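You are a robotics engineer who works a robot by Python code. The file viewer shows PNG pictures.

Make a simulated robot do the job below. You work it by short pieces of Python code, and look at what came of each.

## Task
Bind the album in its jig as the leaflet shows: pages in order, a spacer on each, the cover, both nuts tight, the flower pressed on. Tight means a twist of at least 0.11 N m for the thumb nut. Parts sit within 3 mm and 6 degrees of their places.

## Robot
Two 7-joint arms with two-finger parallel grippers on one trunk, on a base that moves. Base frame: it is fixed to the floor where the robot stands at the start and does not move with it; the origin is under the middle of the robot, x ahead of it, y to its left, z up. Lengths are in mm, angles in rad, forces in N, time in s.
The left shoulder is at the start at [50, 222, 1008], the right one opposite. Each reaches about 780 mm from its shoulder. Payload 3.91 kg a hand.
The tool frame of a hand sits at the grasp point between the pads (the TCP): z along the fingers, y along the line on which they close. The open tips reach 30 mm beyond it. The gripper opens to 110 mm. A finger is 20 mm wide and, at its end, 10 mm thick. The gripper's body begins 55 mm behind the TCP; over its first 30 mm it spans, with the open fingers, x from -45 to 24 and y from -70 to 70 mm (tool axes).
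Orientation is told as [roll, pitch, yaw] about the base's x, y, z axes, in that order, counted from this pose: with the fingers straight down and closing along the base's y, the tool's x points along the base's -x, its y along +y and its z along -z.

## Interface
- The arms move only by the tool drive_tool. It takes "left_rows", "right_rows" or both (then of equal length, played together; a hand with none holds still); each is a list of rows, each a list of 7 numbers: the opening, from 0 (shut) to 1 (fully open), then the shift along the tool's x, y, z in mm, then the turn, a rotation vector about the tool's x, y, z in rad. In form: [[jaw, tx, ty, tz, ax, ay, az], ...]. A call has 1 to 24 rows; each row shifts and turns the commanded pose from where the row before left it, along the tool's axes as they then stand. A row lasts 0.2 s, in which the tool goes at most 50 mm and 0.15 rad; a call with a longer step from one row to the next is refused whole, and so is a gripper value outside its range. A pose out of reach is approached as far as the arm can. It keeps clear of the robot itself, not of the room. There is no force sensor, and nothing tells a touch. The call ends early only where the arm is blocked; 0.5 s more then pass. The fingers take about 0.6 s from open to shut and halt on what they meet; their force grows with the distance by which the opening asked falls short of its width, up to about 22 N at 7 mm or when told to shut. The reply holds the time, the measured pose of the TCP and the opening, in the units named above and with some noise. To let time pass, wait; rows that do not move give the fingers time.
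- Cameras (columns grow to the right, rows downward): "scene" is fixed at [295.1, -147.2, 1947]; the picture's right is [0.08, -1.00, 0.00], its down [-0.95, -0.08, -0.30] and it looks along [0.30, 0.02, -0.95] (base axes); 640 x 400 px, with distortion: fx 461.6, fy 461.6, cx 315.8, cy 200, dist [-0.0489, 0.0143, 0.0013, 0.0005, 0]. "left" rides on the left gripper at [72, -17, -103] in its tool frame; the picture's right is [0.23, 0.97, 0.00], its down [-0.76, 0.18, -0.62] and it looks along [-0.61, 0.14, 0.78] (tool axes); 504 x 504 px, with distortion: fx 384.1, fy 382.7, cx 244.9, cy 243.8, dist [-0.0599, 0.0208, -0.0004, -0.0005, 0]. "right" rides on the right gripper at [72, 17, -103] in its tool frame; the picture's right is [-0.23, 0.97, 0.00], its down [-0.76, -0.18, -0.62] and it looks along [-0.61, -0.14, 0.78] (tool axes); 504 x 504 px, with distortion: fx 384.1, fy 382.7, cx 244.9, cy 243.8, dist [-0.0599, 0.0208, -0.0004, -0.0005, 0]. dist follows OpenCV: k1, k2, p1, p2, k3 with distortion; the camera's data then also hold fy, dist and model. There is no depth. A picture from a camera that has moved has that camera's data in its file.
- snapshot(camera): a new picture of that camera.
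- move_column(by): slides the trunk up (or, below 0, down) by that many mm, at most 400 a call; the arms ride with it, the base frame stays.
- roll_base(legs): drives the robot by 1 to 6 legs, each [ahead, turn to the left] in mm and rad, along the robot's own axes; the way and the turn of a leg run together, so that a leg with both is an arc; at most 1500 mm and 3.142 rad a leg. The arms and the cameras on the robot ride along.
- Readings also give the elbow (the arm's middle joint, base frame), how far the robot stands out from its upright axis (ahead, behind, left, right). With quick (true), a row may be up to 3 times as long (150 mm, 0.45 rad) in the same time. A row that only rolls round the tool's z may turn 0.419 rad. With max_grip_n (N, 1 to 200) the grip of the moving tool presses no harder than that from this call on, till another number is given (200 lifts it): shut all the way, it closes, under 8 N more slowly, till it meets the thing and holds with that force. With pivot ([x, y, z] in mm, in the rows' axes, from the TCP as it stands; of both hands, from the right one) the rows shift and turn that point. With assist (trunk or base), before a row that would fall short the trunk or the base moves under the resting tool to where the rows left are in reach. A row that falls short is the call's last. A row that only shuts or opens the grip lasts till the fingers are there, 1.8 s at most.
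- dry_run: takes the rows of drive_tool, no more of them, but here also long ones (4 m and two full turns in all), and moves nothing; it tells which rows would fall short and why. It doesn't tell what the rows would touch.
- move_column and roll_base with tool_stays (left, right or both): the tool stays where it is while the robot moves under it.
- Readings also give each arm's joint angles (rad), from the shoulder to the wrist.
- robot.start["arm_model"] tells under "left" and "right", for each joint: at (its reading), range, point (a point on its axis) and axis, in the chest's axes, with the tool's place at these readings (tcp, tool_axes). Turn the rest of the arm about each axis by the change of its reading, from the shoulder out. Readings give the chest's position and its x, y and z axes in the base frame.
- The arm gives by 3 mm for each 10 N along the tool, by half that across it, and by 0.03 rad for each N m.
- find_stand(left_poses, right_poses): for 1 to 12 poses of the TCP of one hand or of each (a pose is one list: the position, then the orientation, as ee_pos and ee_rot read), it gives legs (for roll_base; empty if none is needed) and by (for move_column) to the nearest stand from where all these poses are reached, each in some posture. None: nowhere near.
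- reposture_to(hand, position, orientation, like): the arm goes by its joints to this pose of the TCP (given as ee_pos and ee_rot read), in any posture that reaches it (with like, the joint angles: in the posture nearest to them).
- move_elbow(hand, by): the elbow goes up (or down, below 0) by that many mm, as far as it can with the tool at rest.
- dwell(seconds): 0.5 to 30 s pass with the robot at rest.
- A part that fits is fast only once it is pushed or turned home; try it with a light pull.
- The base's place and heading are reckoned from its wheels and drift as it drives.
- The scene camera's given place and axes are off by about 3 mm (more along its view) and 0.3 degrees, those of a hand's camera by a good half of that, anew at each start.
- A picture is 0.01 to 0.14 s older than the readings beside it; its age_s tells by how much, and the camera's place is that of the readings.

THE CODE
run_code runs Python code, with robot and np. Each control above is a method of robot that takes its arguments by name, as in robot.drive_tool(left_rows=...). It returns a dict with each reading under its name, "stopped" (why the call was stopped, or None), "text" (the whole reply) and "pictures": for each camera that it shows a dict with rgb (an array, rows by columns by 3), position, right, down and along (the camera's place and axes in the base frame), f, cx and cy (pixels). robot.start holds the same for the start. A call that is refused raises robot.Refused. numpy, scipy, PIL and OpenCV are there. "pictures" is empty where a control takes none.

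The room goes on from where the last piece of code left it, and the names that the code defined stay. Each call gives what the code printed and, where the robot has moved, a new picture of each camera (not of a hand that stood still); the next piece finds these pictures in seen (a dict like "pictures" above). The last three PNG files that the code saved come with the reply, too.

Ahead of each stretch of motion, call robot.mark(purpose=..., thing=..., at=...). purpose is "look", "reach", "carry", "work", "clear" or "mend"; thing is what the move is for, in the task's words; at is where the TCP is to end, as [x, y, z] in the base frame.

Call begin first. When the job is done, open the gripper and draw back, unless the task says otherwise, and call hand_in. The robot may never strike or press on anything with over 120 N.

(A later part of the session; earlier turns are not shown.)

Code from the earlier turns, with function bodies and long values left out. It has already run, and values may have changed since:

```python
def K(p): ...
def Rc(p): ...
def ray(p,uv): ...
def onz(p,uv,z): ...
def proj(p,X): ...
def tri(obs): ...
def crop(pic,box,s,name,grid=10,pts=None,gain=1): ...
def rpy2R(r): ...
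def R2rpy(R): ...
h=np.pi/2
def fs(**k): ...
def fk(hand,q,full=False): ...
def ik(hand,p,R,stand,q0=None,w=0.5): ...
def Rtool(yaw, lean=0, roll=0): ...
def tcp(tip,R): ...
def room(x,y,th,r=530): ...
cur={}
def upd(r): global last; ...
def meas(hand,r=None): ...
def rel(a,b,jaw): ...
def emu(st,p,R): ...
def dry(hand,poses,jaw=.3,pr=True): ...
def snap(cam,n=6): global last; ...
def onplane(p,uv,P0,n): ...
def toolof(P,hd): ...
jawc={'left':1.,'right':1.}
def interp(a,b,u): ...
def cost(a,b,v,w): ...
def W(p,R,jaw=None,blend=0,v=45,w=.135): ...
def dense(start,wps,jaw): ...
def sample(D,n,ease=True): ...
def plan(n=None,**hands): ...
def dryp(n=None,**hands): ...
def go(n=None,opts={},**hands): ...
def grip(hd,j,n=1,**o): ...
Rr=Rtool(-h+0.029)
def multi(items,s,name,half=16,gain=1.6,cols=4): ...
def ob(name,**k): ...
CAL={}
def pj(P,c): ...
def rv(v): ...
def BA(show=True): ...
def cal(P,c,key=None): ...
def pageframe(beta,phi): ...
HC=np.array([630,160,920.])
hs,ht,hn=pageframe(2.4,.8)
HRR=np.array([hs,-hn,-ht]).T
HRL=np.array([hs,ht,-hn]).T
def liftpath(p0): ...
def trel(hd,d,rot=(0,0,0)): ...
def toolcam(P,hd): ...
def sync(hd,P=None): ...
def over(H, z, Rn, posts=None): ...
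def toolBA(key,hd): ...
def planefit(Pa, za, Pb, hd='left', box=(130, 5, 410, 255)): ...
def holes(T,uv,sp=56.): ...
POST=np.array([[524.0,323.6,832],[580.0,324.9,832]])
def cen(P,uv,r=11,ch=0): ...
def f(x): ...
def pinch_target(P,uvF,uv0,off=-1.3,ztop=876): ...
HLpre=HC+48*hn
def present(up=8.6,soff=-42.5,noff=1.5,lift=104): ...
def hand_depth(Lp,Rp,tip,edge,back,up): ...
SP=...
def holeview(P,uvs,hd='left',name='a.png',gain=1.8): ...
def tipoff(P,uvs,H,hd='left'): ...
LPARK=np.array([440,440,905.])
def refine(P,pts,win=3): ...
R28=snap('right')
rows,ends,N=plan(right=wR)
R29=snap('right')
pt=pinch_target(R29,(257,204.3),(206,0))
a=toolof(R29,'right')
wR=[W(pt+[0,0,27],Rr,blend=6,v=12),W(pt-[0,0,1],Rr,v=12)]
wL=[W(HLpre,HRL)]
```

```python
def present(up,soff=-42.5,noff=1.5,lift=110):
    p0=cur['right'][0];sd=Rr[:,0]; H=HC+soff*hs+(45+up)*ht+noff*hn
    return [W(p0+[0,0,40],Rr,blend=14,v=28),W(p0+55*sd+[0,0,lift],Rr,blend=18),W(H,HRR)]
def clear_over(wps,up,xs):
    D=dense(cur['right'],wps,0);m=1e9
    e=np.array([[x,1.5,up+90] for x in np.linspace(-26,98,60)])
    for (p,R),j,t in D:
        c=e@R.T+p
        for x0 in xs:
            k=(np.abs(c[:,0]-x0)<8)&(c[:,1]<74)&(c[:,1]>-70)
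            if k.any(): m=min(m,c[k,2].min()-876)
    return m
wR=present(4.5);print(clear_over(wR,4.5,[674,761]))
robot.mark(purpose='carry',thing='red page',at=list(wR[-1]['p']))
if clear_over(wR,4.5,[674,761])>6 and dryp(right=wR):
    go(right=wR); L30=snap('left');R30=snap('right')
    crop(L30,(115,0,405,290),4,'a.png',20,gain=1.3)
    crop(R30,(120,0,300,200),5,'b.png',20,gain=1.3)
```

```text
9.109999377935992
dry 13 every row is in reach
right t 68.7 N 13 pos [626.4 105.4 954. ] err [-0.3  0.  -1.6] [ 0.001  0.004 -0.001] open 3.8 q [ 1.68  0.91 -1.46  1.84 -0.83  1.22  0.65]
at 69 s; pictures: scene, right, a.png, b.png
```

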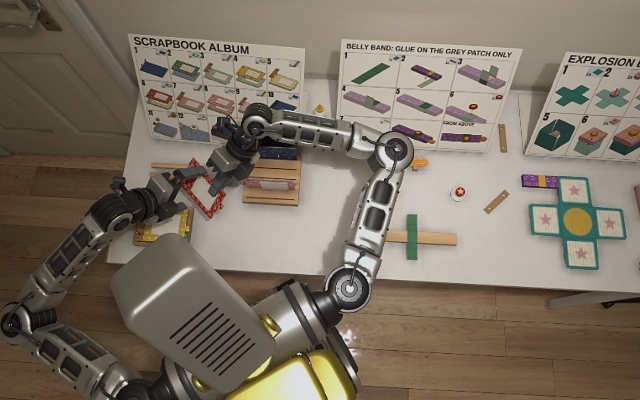

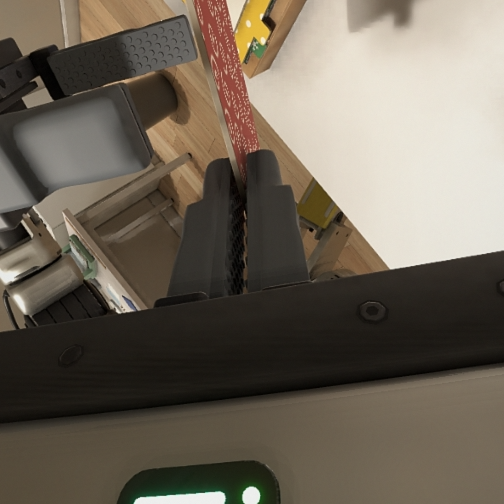

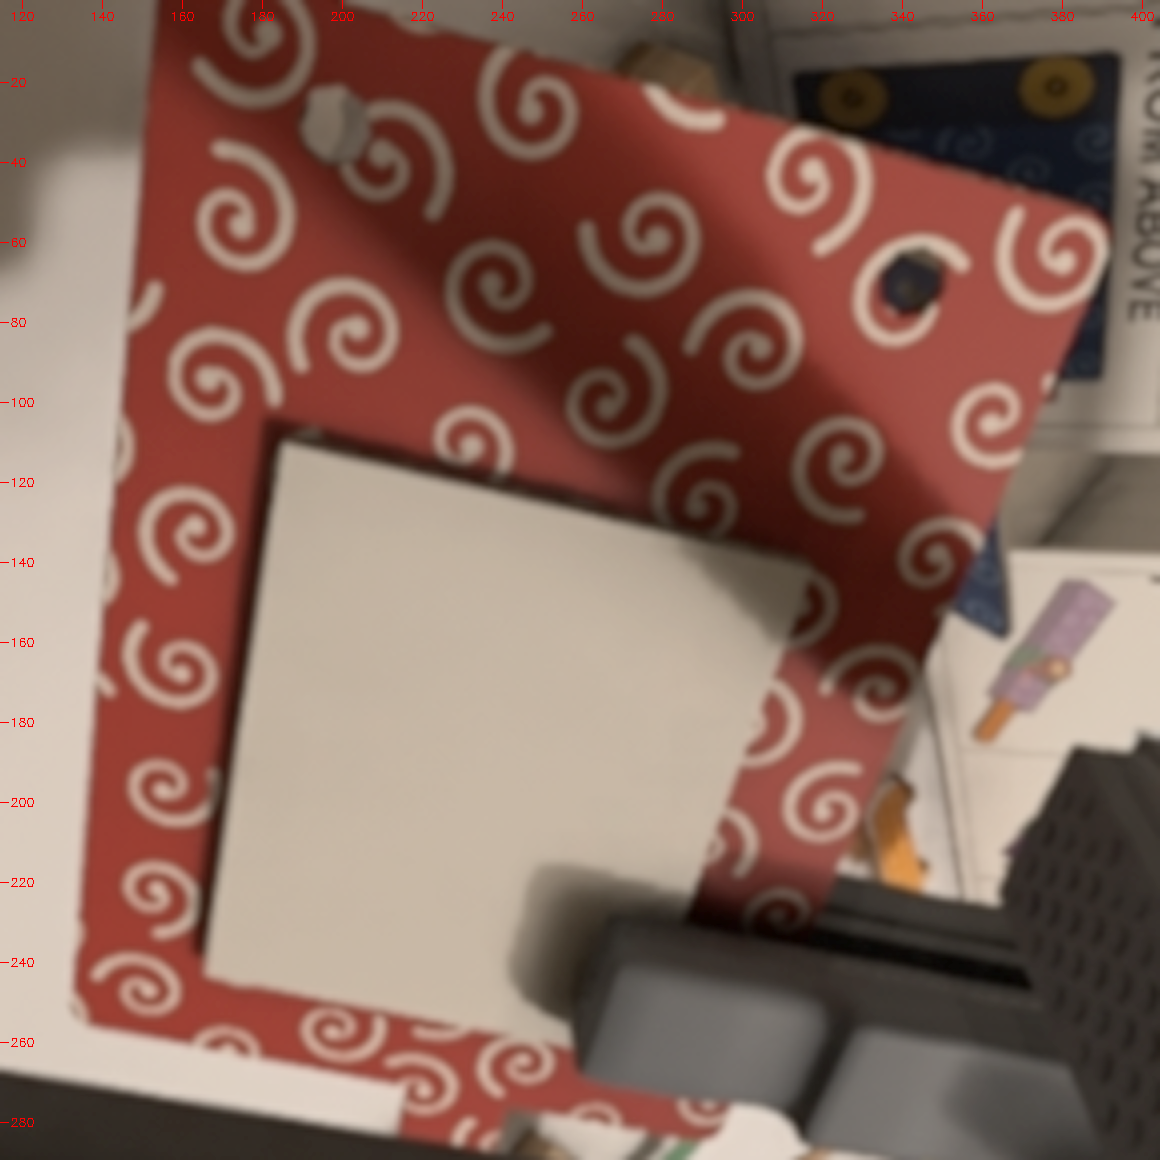

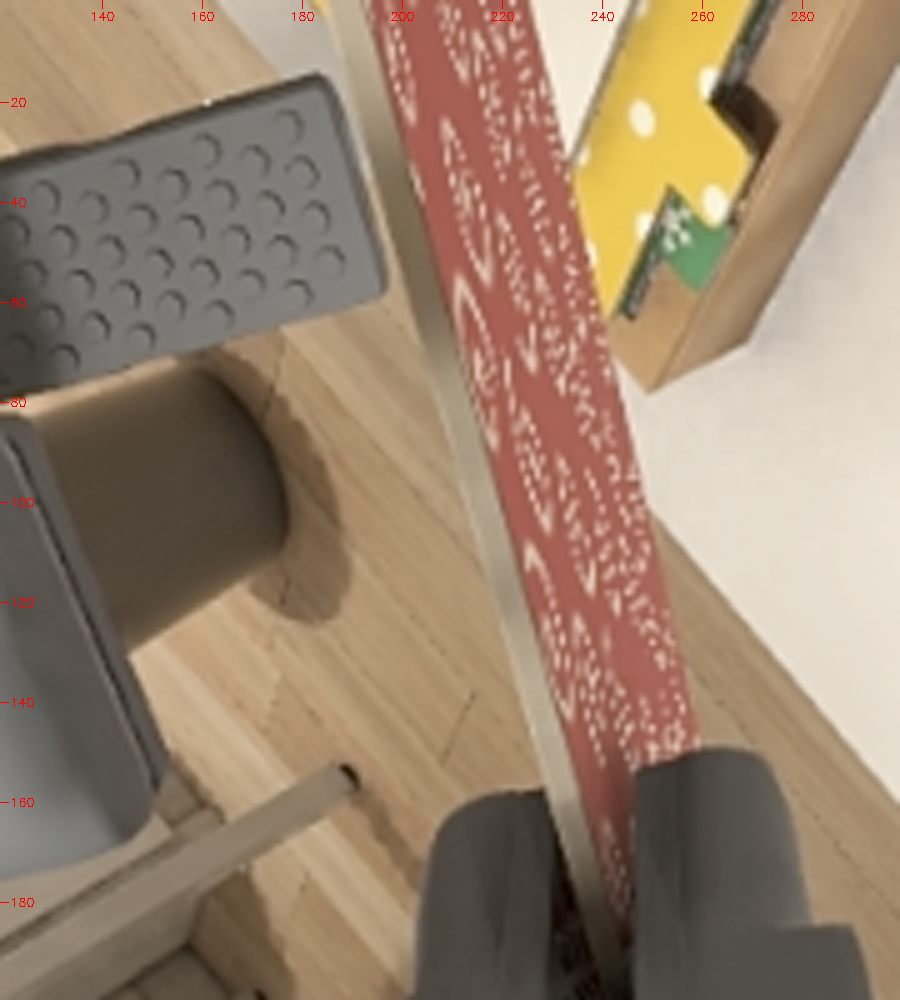

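```python
T=toolcam(L30,'left');Hr=holes(T,[(198,30.7),(342.5,70)],56.1);print(Hr)
hand_depth(L30,R30,[(185.3,14),(197.3,58.5)],[(185.5,0),(192,0),(219,120),(224.5,120)],[(224.5,0),(257,140)],4.5)
m=Hr.mean(0);dz=(m[2]+48.3)/2-23
p,R=trel('left',[m[0]-45,m[1]-.3,dz],[-.012,0,-(Hr[1,0]-Hr[0,0])/56]);print(dz)
robot.mark(purpose='reach',thing='red page (handover to the left hand)',at=list(p))
go(left=[W(p,R,v=14)])
grip('left',0)
L31=snap('left');R31=snap('right')
crop(R31,(100,0,330,200),4,'a.png',20,gain=1.3)
crop(L31,(120,0,430,140),4,'b.png',20,gain=1.3)
```

```text
[[ 44.617 -27.392  49.886]
 [ 43.836  28.703  49.886]]
tips y [-16.78  -17.156] top edge y [0.321 1.829 0.252 1.766] bottom back y [3.426 3.608]
tips by FK [ 42.435 -18.06  104.939]
26.092911695244354
left t 69.4 N 2 pos [617.7 167.8 935.1] err [-0.7 -1.8 -0.9] [0.005 0.001 0.008] open 110.2 q [ 1.47  0.54 -1.25  1.91  1.55 -1.07 -1.55]
left grip 89.1 None [617.5 167.4 934.7]
at 71 s; pictures: scene, left, a.png, b.png
```

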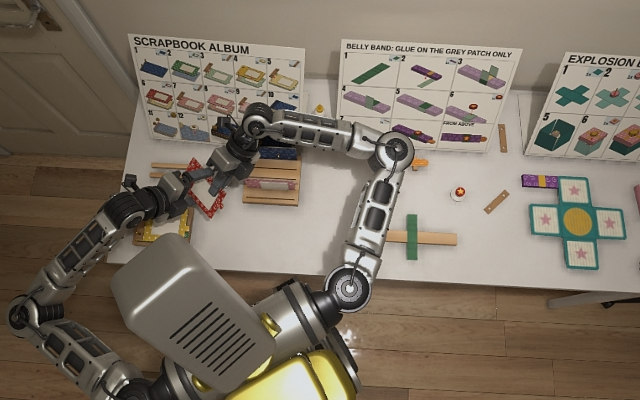

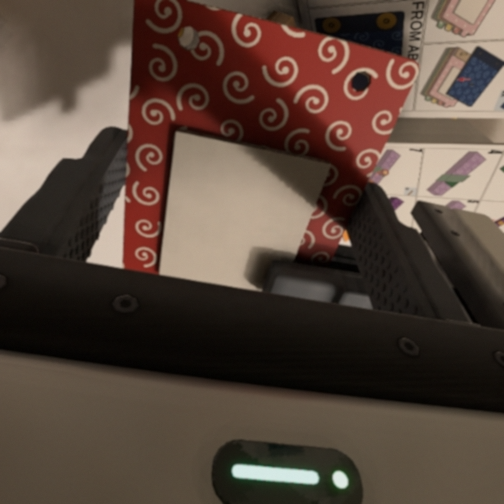

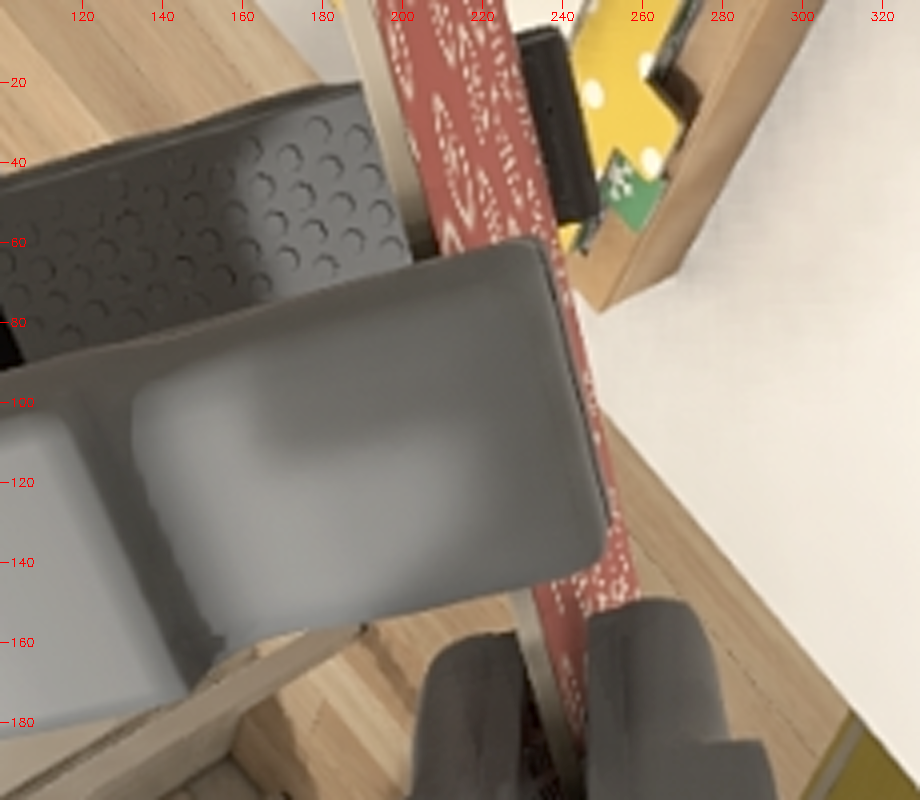

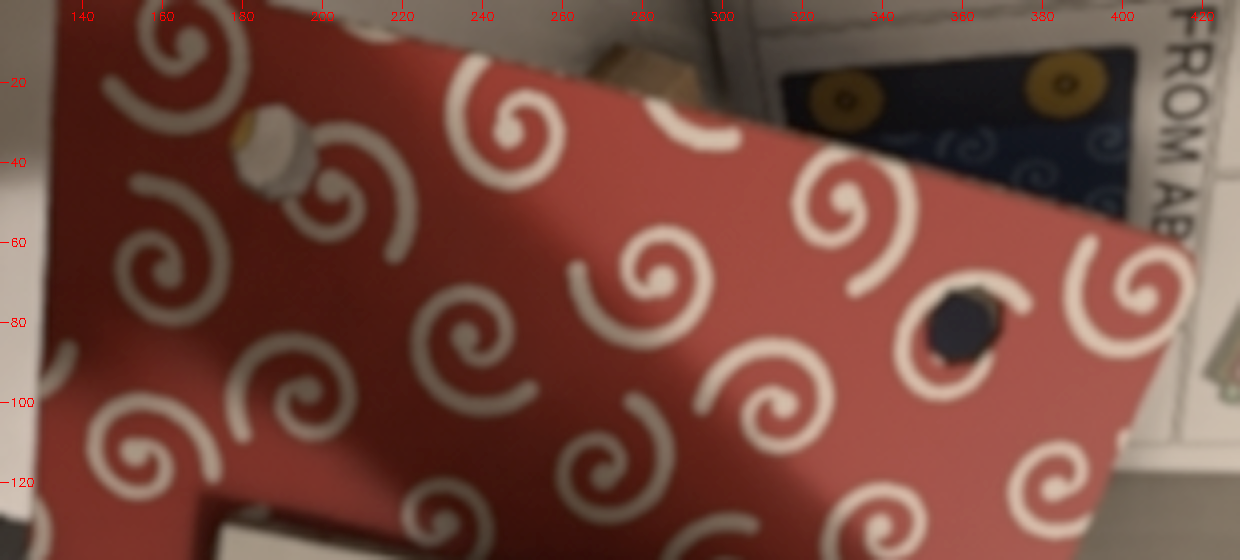

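```python
T=toolcam(L31,'left');Hr=holes(T,[(188,37.5),(360.5,81)],56.1);print(Hr)
pL,RL=over(Hr,846,Rtool(-h))
robot.mark(purpose='carry',thing='red page',at=list(pL))
grip('right',.15)
cur['left']=interp(cur['left'],toolof(L31,'left'),.4)
d=SP['B'][1]-SP['B'][0];RB=Rtool(np.arctan2(d[1],d[0])-h);cB=SP['B'].mean(0)
wR=[W(cur['right'][0]+42*ht,HRR,blend=18),W([680,-200,965],Rtool(-1.9),blend=120,jaw=.92),W([cB[0],cB[1],895],RB,blend=40),W([cB[0],cB[1],840],RB,v=25)]
wL=[W(cur['left'][0]-12*ht,cur['left'][1],blend=6,v=12),W(pL+[0,0,22],RL,blend=12),W(pL,RL,v=12)]
rows,ends,N=plan(right=wR,left=wL);print([(q[0].round(0).tolist(),j) for q,j in ends['right']])
if dryp(right=wR,left=wL):
    go(right=wR,left=wL); L32=snap('left');R32=snap('right')
    crop(L32,(120,0,430,140),4,'a.png',20,gain=1.5,pts=proj(cal(L32,'left'),np.r_[POST,[CAL['X']['jig1']]]))
```

```text
[[ 46.893 -28.241  23.287]
 [ 46.97   27.859  23.287]]
right grip 16.1 None [627.9 106.4 953.1]
[([638.0, 95.0, 971.0], 0.15), ([652.0, 60.0, 983.0], 0.92), ([656.0, 19.0, 980.0], 0.92), ([661.0, -23.0, 977.0], 0.92), ([665.0, -64.0, 974.0], 0.92), ([670.0, -106.0, 971.0], 0.92), ([674.0, -148.0, 968.0], 0.92), ([677.0, -191.0, 963.0], 0.92), ([680.0, -234.0, 957.0], 0.92), ([683.0, -276.0, 951.0], 0.92), ([685.0, -319.0, 944.0], 0.92), ([686.0, -361.0, 936.0], 0.92), ([688.0, -403.0, 929.0], 0.92), ([690.0, -446.0, 921.0], 0.92), ([691.0, -488.0, 914.0], 0.92), ([693.0, -530.0, 906.0], 0.92), ([695.0, -572.0, 896.0], 0.92), ([695.0, -591.0, 876.0], 0.92), ([695.0, -592.0, 852.0], 0.92), ([695.0, -592.0, 840.0], 0.92)]
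dry 20 every row is in reach
right t 76.0 N 20 pos [ 692.9 -590.6  837.3] err [-2.5  1.1 -2.7] [-0.003  0.004 -0.002] open 101.2 q [ 1.33  2.2  -1.52  1.33 -1.4   1.47 -1.08]
left t 76.0 N 20 pos [551.6 275.9 867. ] err [-1.6 -1.4 -2.3] [0.004 0.    0.003] open 89.1 q [ 1.64  0.52 -1.52  1.75  1.64 -1.65 -0.91]
at 76 s; pictures: scene, right, left, a.png
```

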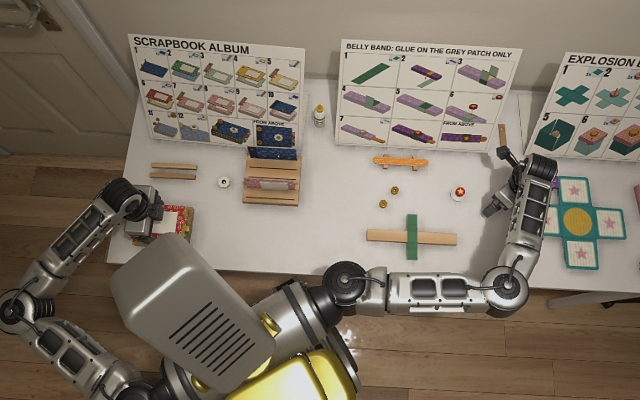

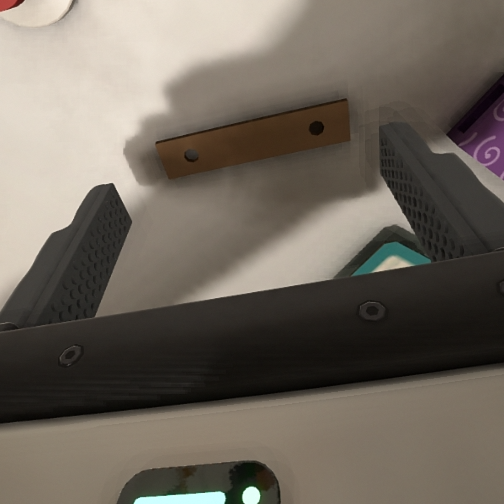

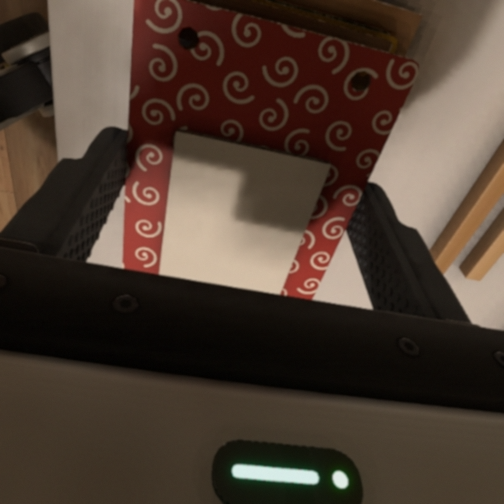

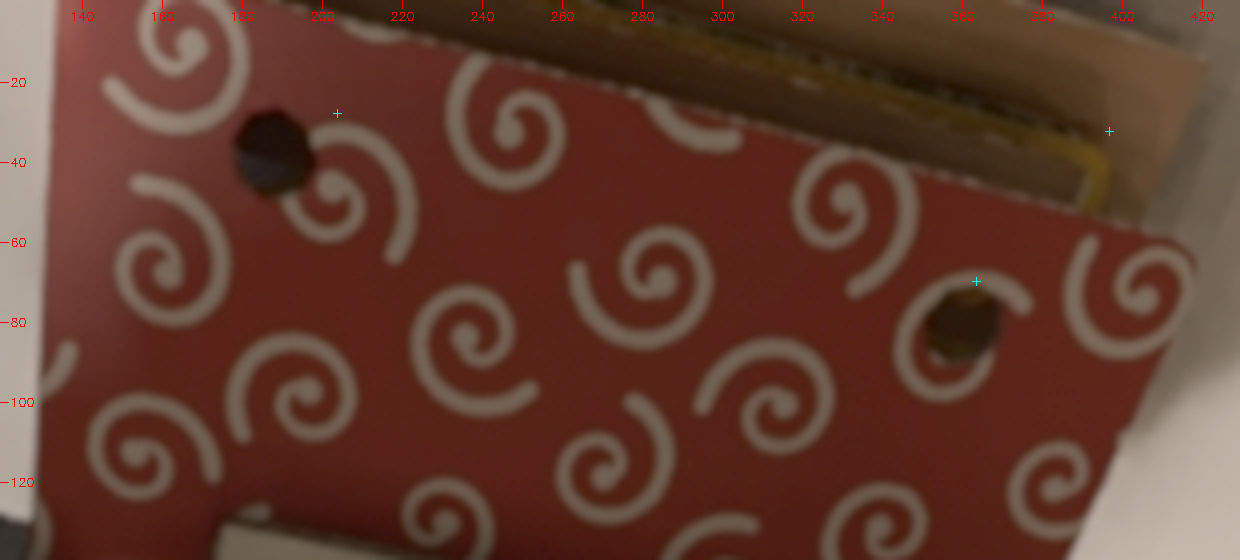

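```python
def darkcen(P,uv,r=11):
    g=P['rgb'].astype(float); u,v=uv; yy,xx=np.mgrid[:504,:504]
    for i in range(3):
        d=np.hypot(xx-u,yy-v); ring=(d>r-1)&(d<r+1.5); ref=np.median(g[ring],0)
        sat=lambda x:(x[...,0]-x[...,2])
        w=np.clip((sat(ref)-sat(g))/(sat(ref)*.6),0,1)*(d<r-1); w=w*(w>.3); u=(w*xx).sum()/w.sum();v=(w*yy).sum()/w.sum()
    return u,v
uv=[(191.8,155.8),(316.8,128.2)]
multi([(R32,u_) for u_ in uv],16,'a.png',half=12,gain=2.2,cols=2)
TR=toolcam(R32,'right');Hb=holes(TR,uv);print(Hb,toolof(R32,'right')[0],meas('right')[0],cur['right'][0])
a=interp(toolof(R32,'right'),meas('right'),.5);print(Hb@a[1].T+a[0])
print(toolof(L32,'left')[0],meas('left')[0],cur['left'][0])
```

```text
[[  1.938 -23.868  56.552]
 [  2.183  32.132  56.552]] [ 693.337 -590.197  837.81 ] [ 692.9 -590.6  837.3] [ 695.441 -591.731  840.   ]
[[ 677.238 -572.498  780.995]
 [ 717.468 -611.454  780.994]]
[549.86  275.512 866.538] [551.6 275.9 867. ] [553.215 277.334 869.287]
at 76 s; pictures: a.png
```

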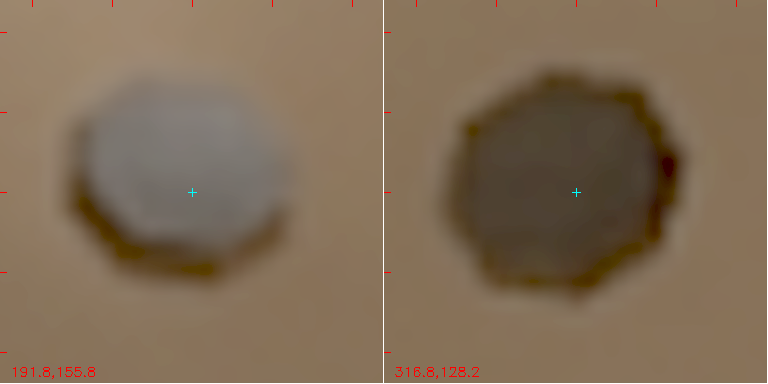

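```python
Hb=holes(TR,[(191,155),(316,127.7)]);m=Hb.mean(0)
p1,R_=trel('right',[m[0],m[1],18],[0,0,-(Hb[1,0]-Hb[0,0])/56]);p2,_=trel('right',[m[0],m[1],m[2]-28.4+1.0])
T=toolcam(L32,'left');Hr=holes(T,[(188,37.7),(360.3,81)],56.1)
cur['left']=interp(cur['left'],interp(toolof(L32,'left'),meas('left'),.4),.85)
pL,RL=over(Hr,837.5,Rtool(-h));print(pL-cur['left'][0])
go(right=[W(p1,R_,v=14,jaw=.87),W(p2,R_,v=6)],left=[W(pL,RL,v=7)])
L33=snap('left');R33=snap('right')
holeview(L33,[(188,37.7),(360.3,81)])
TR=toolcam(R33,'right');multi([(R33,u_) for u_ in [(175.3,193.2),(317.7,163.8)]],16,'b.png',half=14,gain=2.2,cols=2)
```

```text
[ 2.232  1.484 -6.157]
right t 77.3 N 5 pos [ 698.6 -592.9  810.9] err [-1.2 -0.2  0.3] [-0.003  0.004 -0.004] open 95.3 q [ 1.35  2.17 -1.58  1.3  -1.4   1.42 -1.09]
left t 77.3 N 5 pos [553.2 276.7 862.4] err [ 0.  -0.7  1.4] [0.002 0.    0.004] open 89.1 q [ 1.64  0.51 -1.51  1.74  1.64 -1.66 -0.91]
pred tips [191.099  28.092 356.895  70.952]
at 77 s; pictures: scene, right, left, a.png, b.png
```

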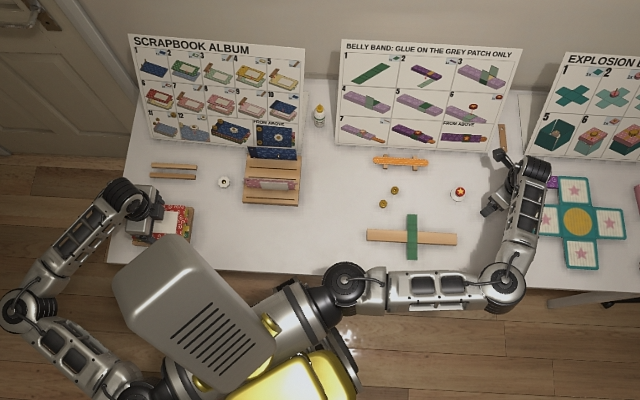

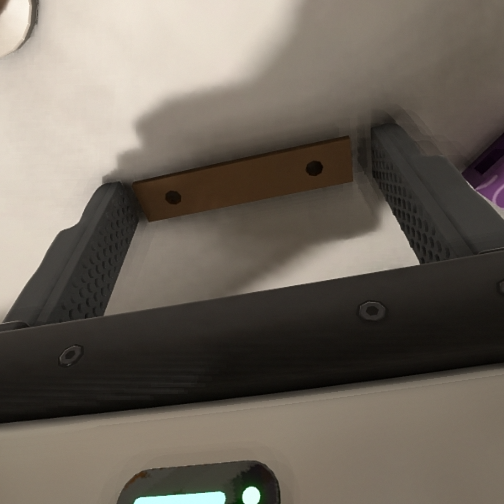

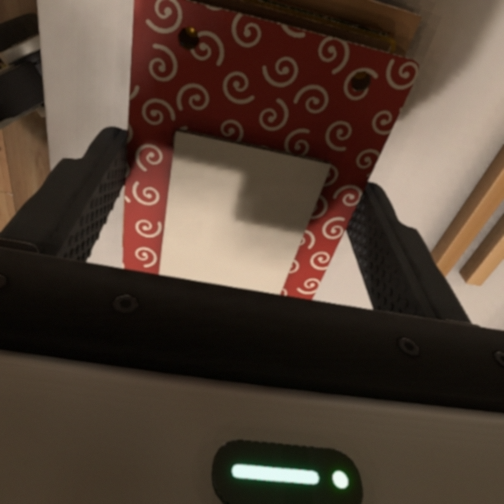

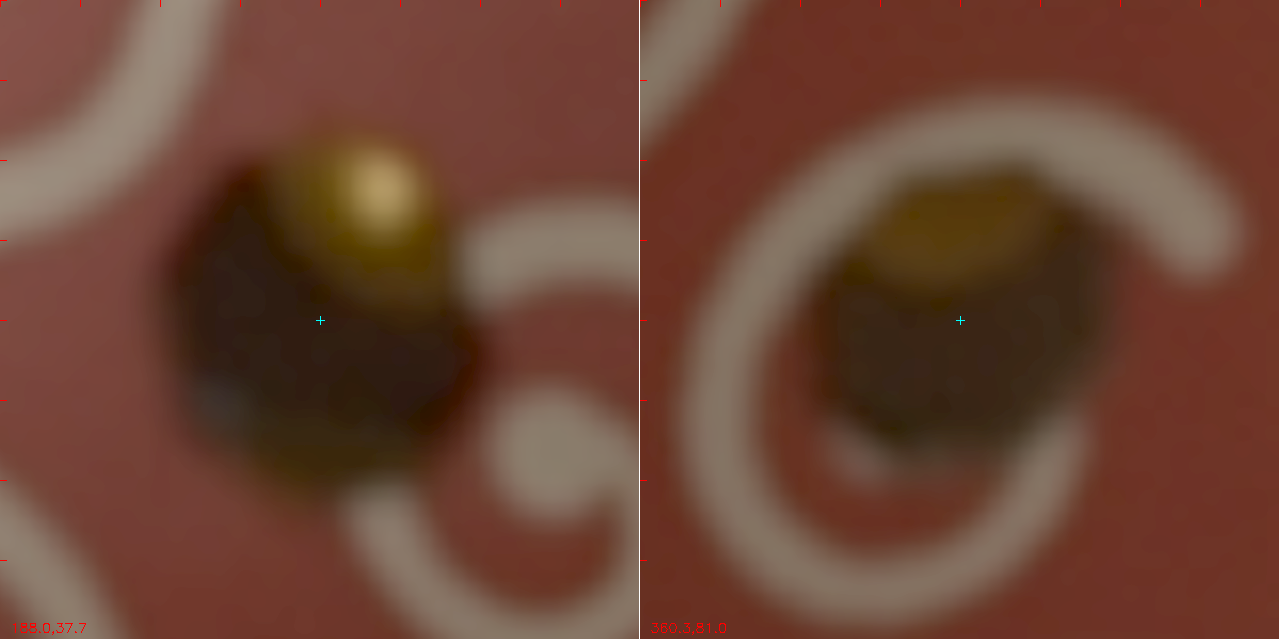

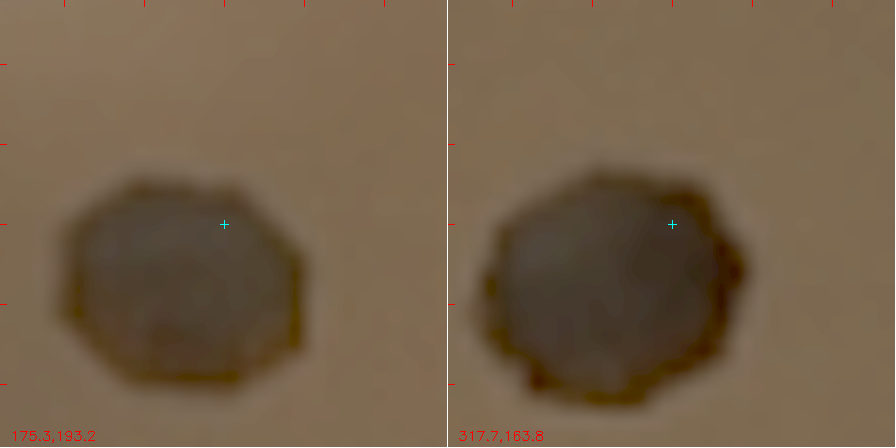

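```python
o=tipoff(L33,[(192,29.7),(358.6,71.3)],Hr)
Hb=holes(TR,[(172.8,197.2),(314.1,167.9)]);print(Hb,toolof(R33,'right')[0])
p1,R_=trel('left',[o[0],o[1],2.5]);p2,_=trel('left',[o[0],o[1],10])
dz=max(0,Hb[0,2]-28.4)+.6
pr_,Rr2=trel('right',[Hb[:,0].mean()*.6,Hb[:,1].mean(),dz]);print(dz)
go(left=[W(p1,R_,v=3),W(p2,R_,v=7.5)],right=[W(pr_,Rr2,v=3)]); L34=snap('left')
robot.mark(purpose='reach',thing='spacer',at=list(pr_))
grip('right',0,max_grip_n=14);R34=snap('right')
multi([(L34,(188,37.7)),(L34,(360.3,81))],16,'a.png',half=20,gain=1.8,cols=2)
crop(R34,(100,110,400,240),4,'b.png',20,gain=1.8)
```

```text
tip z in tool 30.19821960313334 offset [1.232 0.301 1.476 0.516]
[[ -1.112 -29.495  28.211]
 [ -0.903  26.505  28.211]] [ 698.417 -592.643  810.962]
0.6
left t 78.2 N 2 pos [554.5 278.2 852. ] err [ 0.9 -0.6  1. ] [0.002 0.003 0.002] open 89.1 q [ 1.62  0.52 -1.52  1.74  1.62 -1.64 -0.92]
right t 78.2 N 2 pos [ 697.7 -592.1  810.6] err [-0.6  0.   0.6] [-0.001  0.003 -0.004] open 95.4 q [ 1.35  2.17 -1.58  1.3  -1.4   1.42 -1.09]
right grip 83.8 None [ 696.5 -590.7  809.4]
at 79 s; pictures: scene, right, left, a.png, b.png
```

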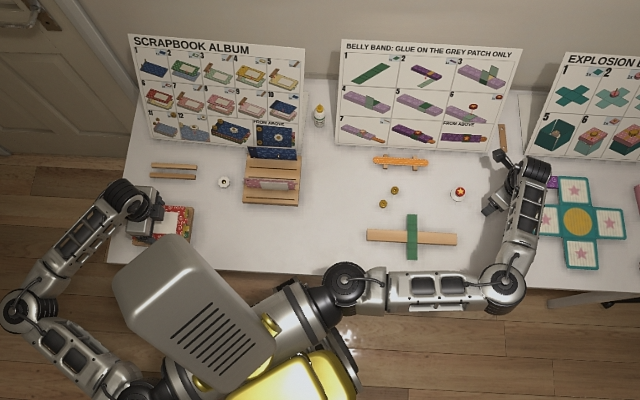

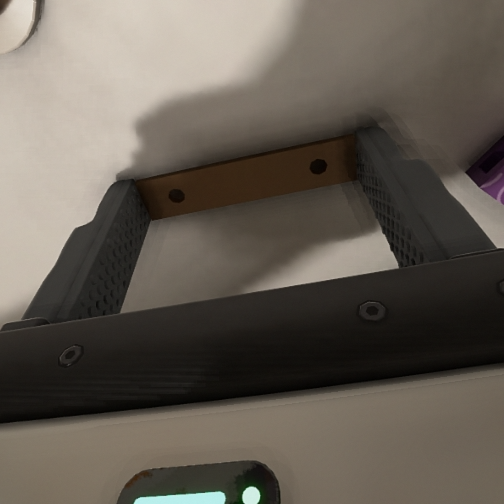

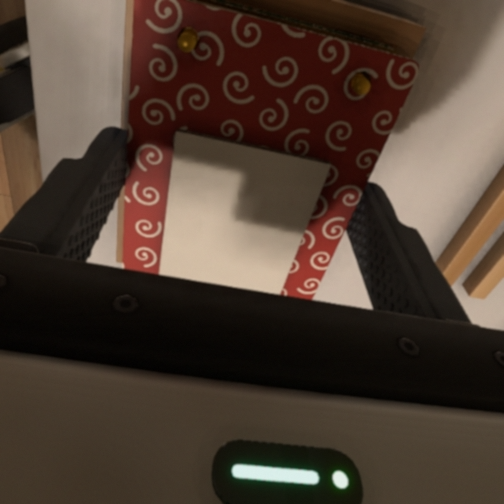

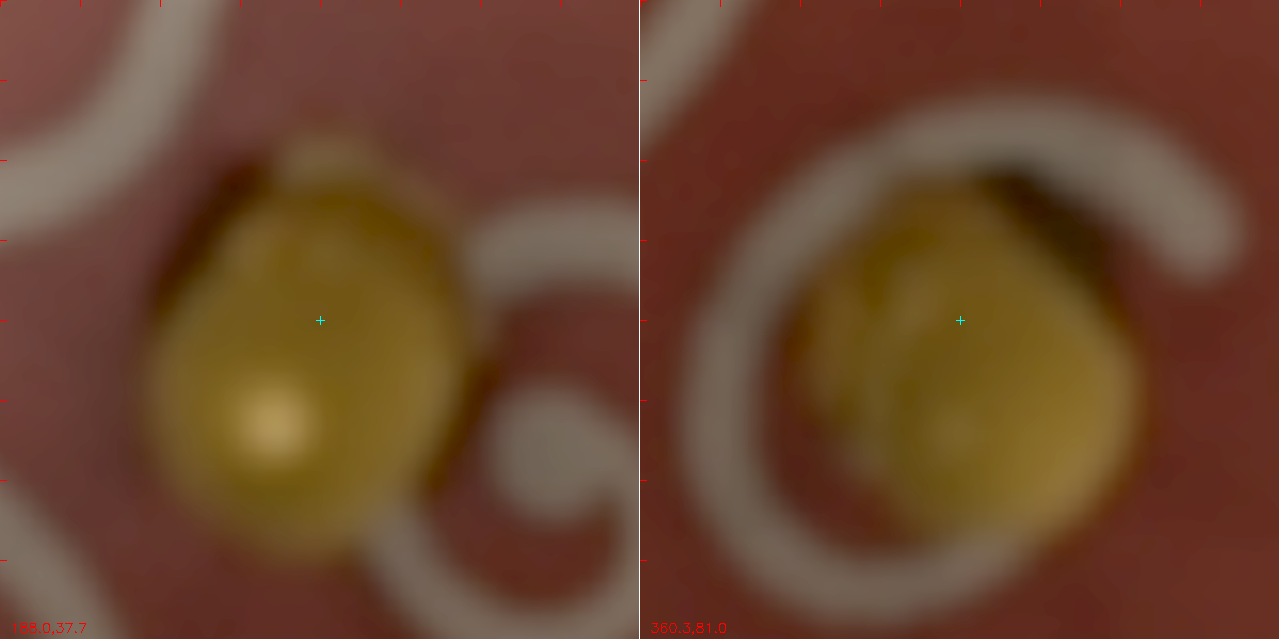

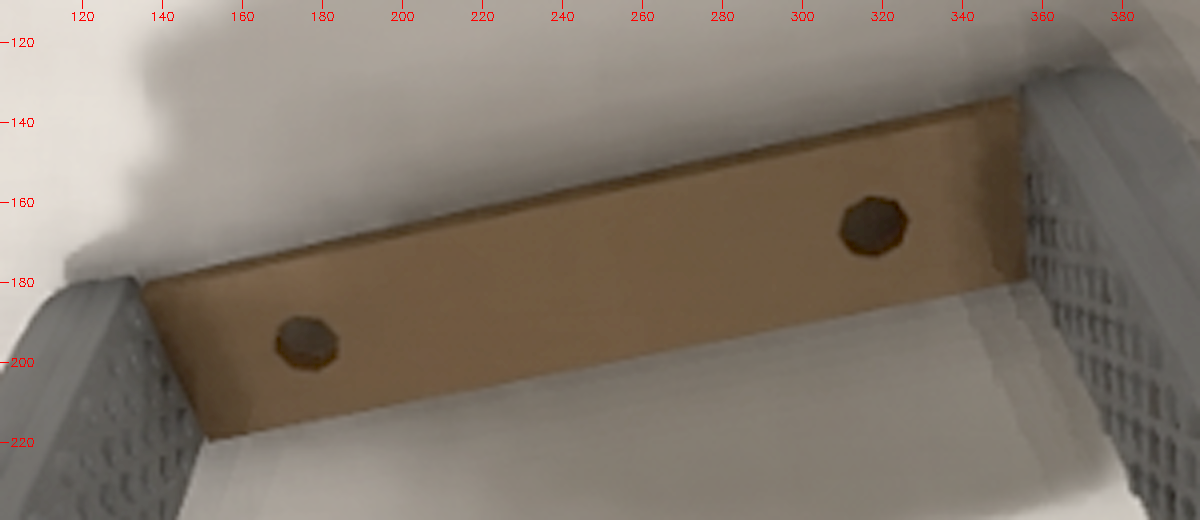

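```python
p,R_=trel('left',[-.5,-.3,11])
robot.mark(purpose='carry',thing='red page',at=list(p))
go(left=[W(p,R_,v=6)])
robot.mark(purpose='clear',thing='red page',at=list(LPARK))
grip('left',1)
L35=snap('left');crop(L35,(100,0,450,300),3,'a.png',20,gain=1.4)
TR=toolcam(R34,'right');Hb=onz(TR,[(176.2,195.2),(318,165.9)],28.3);print(Hb,np.linalg.norm(Hb[0]-Hb[1]))
PR=POST+[0,-.3,0]
pR,RR=over(Hb,846,Rtool(-h),PR)
p0=cur['right'][0]
wR=[W(p0+[0,0,70],cur['right'][1],blend=45,v=30),W([672,-190,935],Rtool(-1.85),blend=130),W([640,90,935],Rtool(-1.6),blend=80),W(pR+[0,0,30],RR,blend=22),W(pR,RR,v=14)]
wL=[W(cur['left'][0]+[0,0,52],cur['left'][1],blend=28,v=25),W(LPARK,Rtool(-h))]
rows,ends,N=plan(right=wR,left=wL);print([(q[0].round(0).tolist(),l[0].round(0).tolist()) for (q,j),(l,_) in zip(ends['right'],ends['left'])]);dryp(right=wR,left=wL)
```

```text
left t 79.8 N 2 pos [555.1 277.1 840.6] err [ 1.8 -1.2  0.6] [ 0.004 -0.001  0.003] open 89.1 q [ 1.6   0.52 -1.53  1.74  1.6  -1.62 -0.92]
left grip 109.9 None [554.9 276.9 840.6]
[[ -0.594 -27.904  28.3  ]
 [ -0.445  28.041  28.3  ]] 55.94444670312191
[([698.0, -592.0, 825.0], [553.0, 278.0, 843.0]), ([698.0, -591.0, 855.0], [553.0, 278.0, 849.0]), ([697.0, -569.0, 880.0], [553.0, 278.0, 855.0]), ([694.0, -526.0, 889.0], [553.0, 278.0, 862.0]), ([691.0, -482.0, 895.0], [553.0, 278.0, 868.0]), ([688.0, -437.0, 901.0], [553.0, 279.0, 874.0]), ([685.0, -393.0, 907.0], [552.0, 280.0, 880.0]), ([682.0, -349.0, 913.0], [550.0, 283.0, 885.0]), ([679.0, -305.0, 919.0], [545.0, 290.0, 891.0]), ([676.0, -260.0, 924.0], [539.0, 299.0, 894.0]), ([673.0, -216.0, 929.0], [532.0, 308.0, 894.0]), ([669.0, -172.0, 932.0], [526.0, 317.0, 895.0]), ([664.0, -127.0, 934.0], [520.0, 326.0, 896.0]), ([660.0, -83.0, 935.0], [513.0, 336.0, 897.0]),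 ([655.0, -38.0, 935.0], [507.0, 345.0, 897.0]), ([650.0, 6.0, 935.0], [500.0, 354.0, 898.0]), ([643.0, 50.0, 934.0], [494.0, 363.0, 899.0]), ([634.0, 94.0, 932.0], [488.0, 372.0, 900.0]), ([622.0, 137.0, 929.0], [481.0, 381.0, 900.0]), ([607.0, 179.0, 923.0], [475.0, 390.0, 901.0]), ([591.0, 220.0, 918.0], [469.0, 399.0, 902.0]), ([575.0, 262.0, 913.0], [462.0, 408.0, 902.0]), ([560.0, 303.0, 907.0], [456.0, 417.0, 903.0]), ([552.0, 324.0, 895.0], [450.0, 426.0, 904.0]), ([552.0, 324.0, 881.0], [443.0, 435.0, 905.0]), ([552.0, 324.0, 874.0], [440.0, 440.0, 905.0])]
dry 26 every row is in reach
at 80 s; pictures: scene, left, a.png
```

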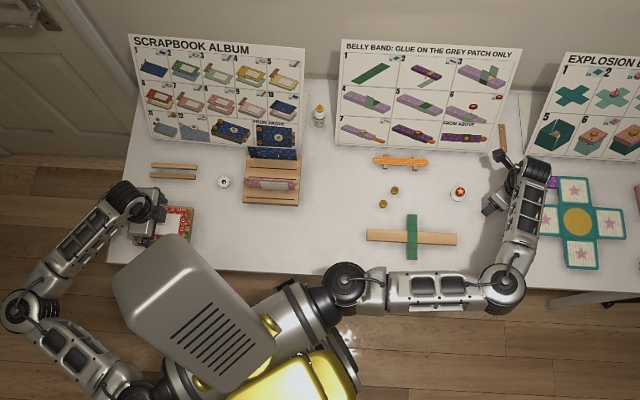

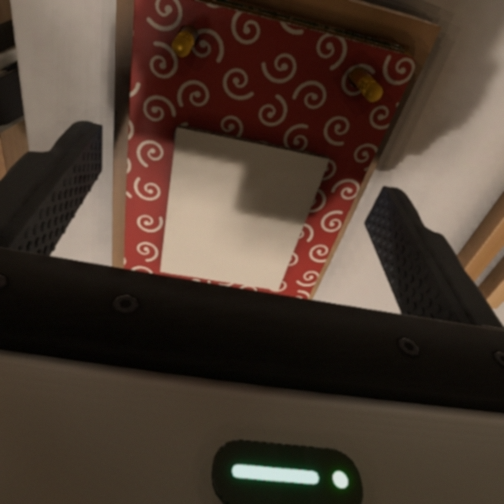

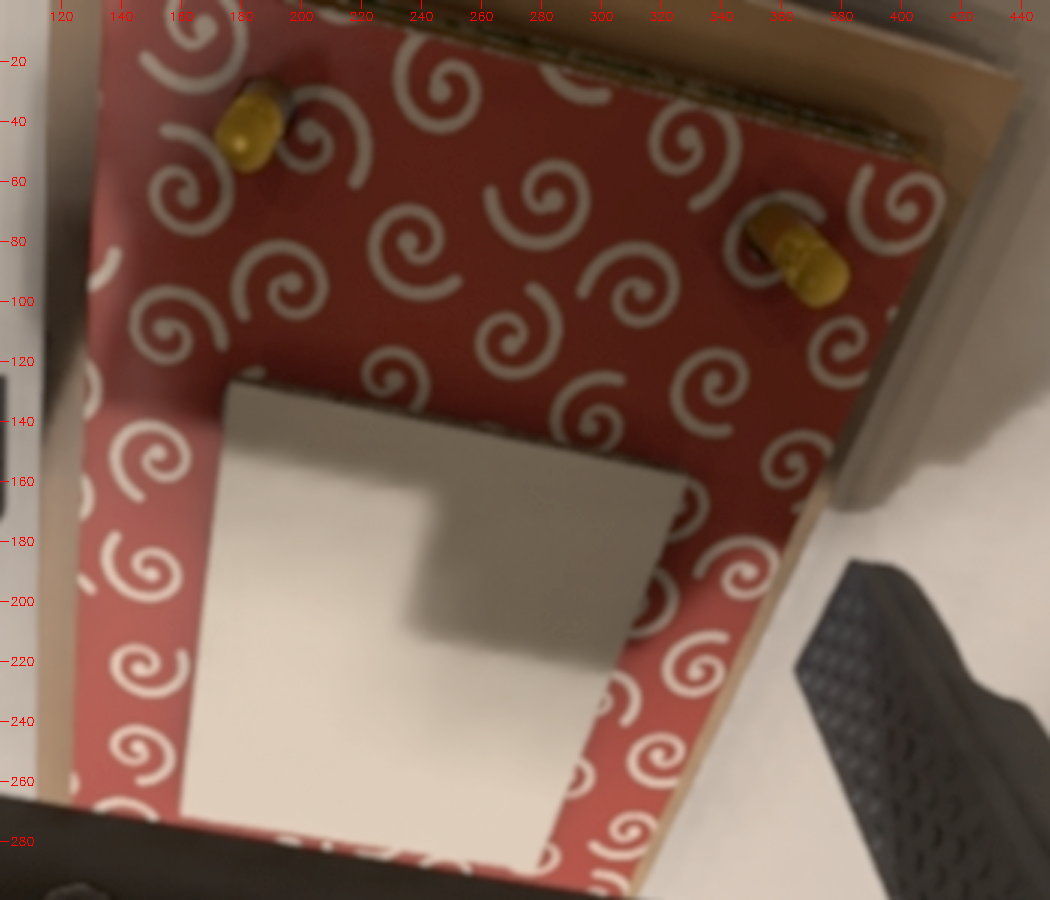

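```python
def plan(n=None,span={},**hands):
    Ds={hd:dense(cur[hd],w,jawc[hd]) for hd,w in hands.items()}
    def need(D):
        N=int(np.ceil(D[-1][2]-1e-3)); return max(1,N+(1 if N>=3 else 0))
    N=max([need(D) for D in Ds.values()]+[n or 0]); rows={};ends={}
    for hd,D in Ds.items():
        mode=SPAN.get(hd); k=need(D) if mode else N
        e=sample(D,k)
        if mode=='early': e=e+[e[-1]]*(N-k)
        if mode=='late': e=[(cur[hd],jawc[hd])]*(N-k)+e
        a=cur[hd];rows[hd]=[];ends[hd]=e
        for q,j in e: rows[hd].append(rel(a,q,j));a=q
    return rows,ends,N
SPAN={'left':'early'}
wR=[W(p0+[0,0,70],cur['right'][1],blend=45,v=38),W([672,-190,935],Rtool(-1.85),blend=130,v=49),W([640,90,935],Rtool(-1.6),blend=80,v=49),W(pR+[0,0,30],RR,blend=22,v=49),W(pR,RR,v=16)]
robot.mark(purpose='carry',thing='spacer',at=list(pR))
if dryp(right=wR,left=wL):
    go(right=wR,left=wL);R36=snap('right');print(toolof(R36,'right')[0]-pR)
    crop(R36,(130,105,365,225),5,'a.png',10,gain=1.5,pts=proj(cal(R36,'right'),np.r_[PR,PR-[0,0,17.7]]))
SPAN={}
```

```text
dry 24 every row is in reach
right t 85.6 N 24 pos [553.1 325.7 876.4] err [1.2 1.2 2.1] [ 0.     0.    -0.004] open 83.8 q [ 1.71 -0.26 -1.56  0.91 -1.45  1.63  0.18]
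left t 85.6 N 24 pos [439.5 440.8 905. ] err [-0.5  0.8  0. ] [-0.004 -0.004 -0.003] open 109.9 q [ 1.69  1.04 -1.43  1.79  1.69 -1.79 -1.4 ]
[0.747 1.616 2.028]
at 86 s; pictures: scene, right, left, a.png
```

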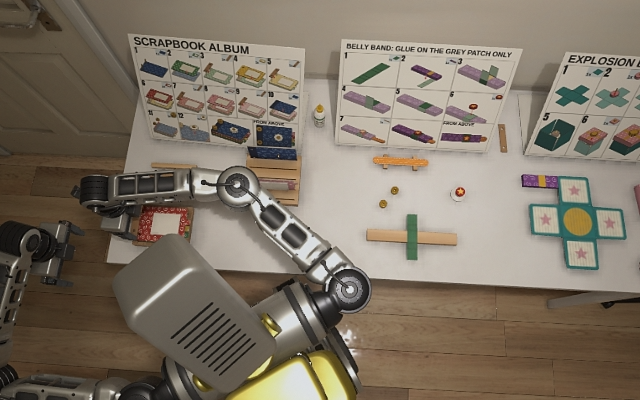

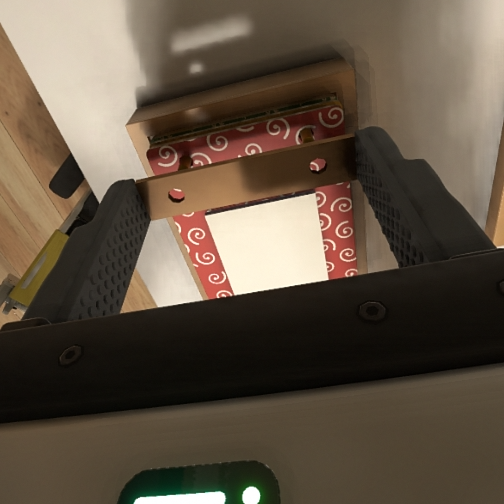

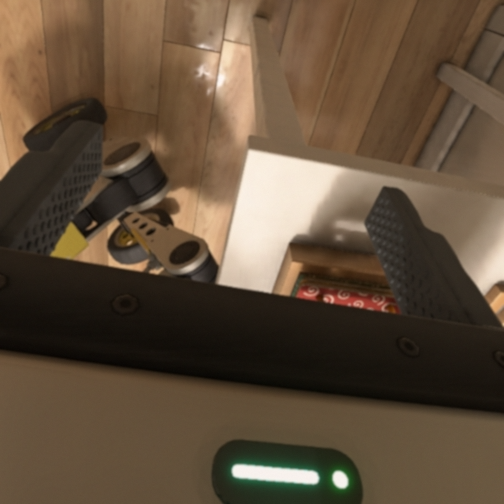

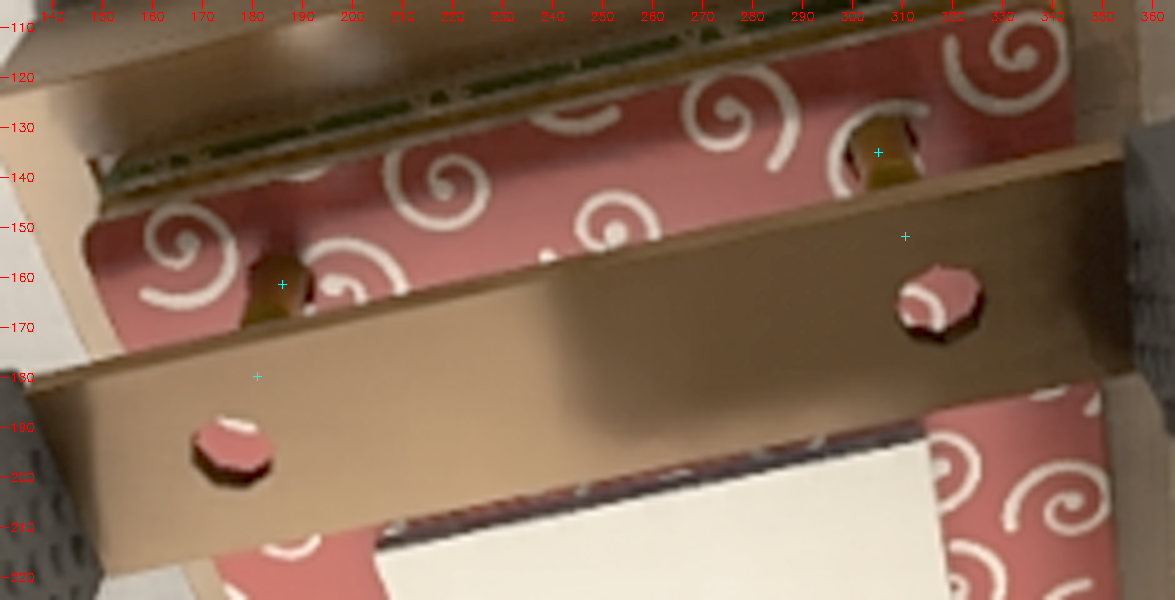

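```python
R36c=cal(R36,'right');X=onz(R36c,[(185.3,161),(306,134)],814.3);print(X,np.linalg.norm(X[0]-X[1]))
PR=POST+(X.mean(0)-POST.mean(0))*[1,1,0]
TR=toolcam(R36,'right');Hb=onz(TR,[(176,195),(317.8,165.5)],28.3)
cur['right']=toolof(R36,'right')
pR,RR=over(Hb,838,Rtool(-h),PR);print(pR-cur['right'][0])
go(right=[W(pR,RR,v=6)]);R37=snap('right');print(toolof(R37,'right')[0]-pR)
crop(R37,(150,115,345,215),6,'a.png',10,gain=1.6)
```

```text
[[523.782 323.577 814.3  ]
 [580.427 324.945 814.3  ]] 56.661806223125545
[ -0.589  -1.448 -10.028]
right t 86.6 N 2 pos [552.4 324.5 863.3] err [ 0.3 -0.1 -3. ] [0.002 0.002 0.007] open 83.8 q [ 1.69 -0.25 -1.57  0.93 -1.46  1.61  0.18]
[-0.954  0.2   -0.897]
at 87 s; pictures: scene, right, a.png
```

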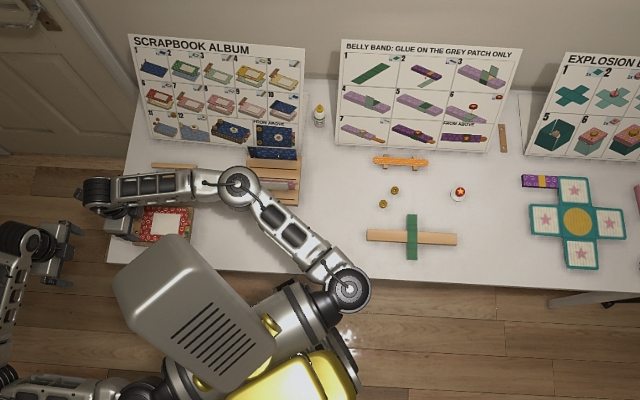

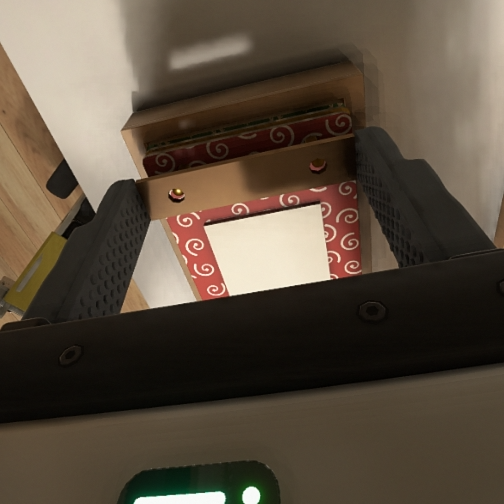

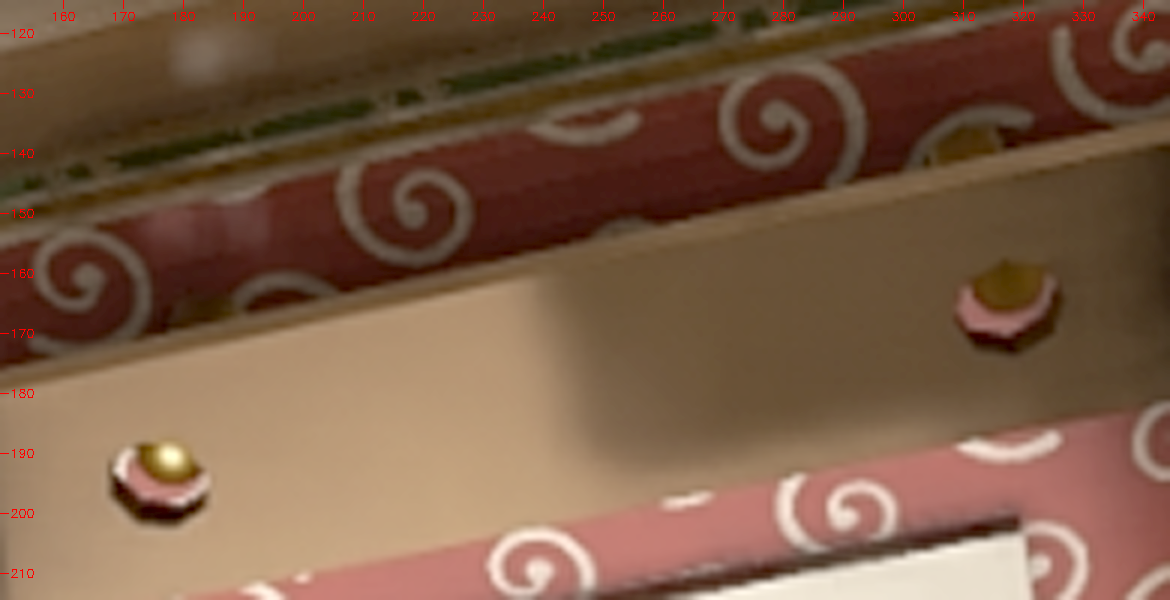

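```python
o=tipoff(R37,[(177.8,190.5),(317.7,160.7)],Hb,'right')
p1,R_=trel('right',[o[0]*.5,o[1]*.3,9]);p2,_=trel('right',[o[0]*.5,o[1]*.3-.3,18.5])
go(right=[W(p1,R_,v=5),W(p2,R_,v=6)]); R38=snap('right')
crop(R38,(130,115,365,235),5,'a.png',10,gain=1.6)
```

```text
tip z in tool 32.35135773277625 offset [-0.363  0.034 -0.156  0.557]
right t 88.0 N 5 pos [551.6 324.2 846.7] err [-0.3 -0.3 -1.1] [ 0.    -0.     0.005] open 83.8 q [ 1.66 -0.25 -1.59  0.94 -1.48  1.58  0.19]
at 88 s; pictures: scene, right, a.png
```

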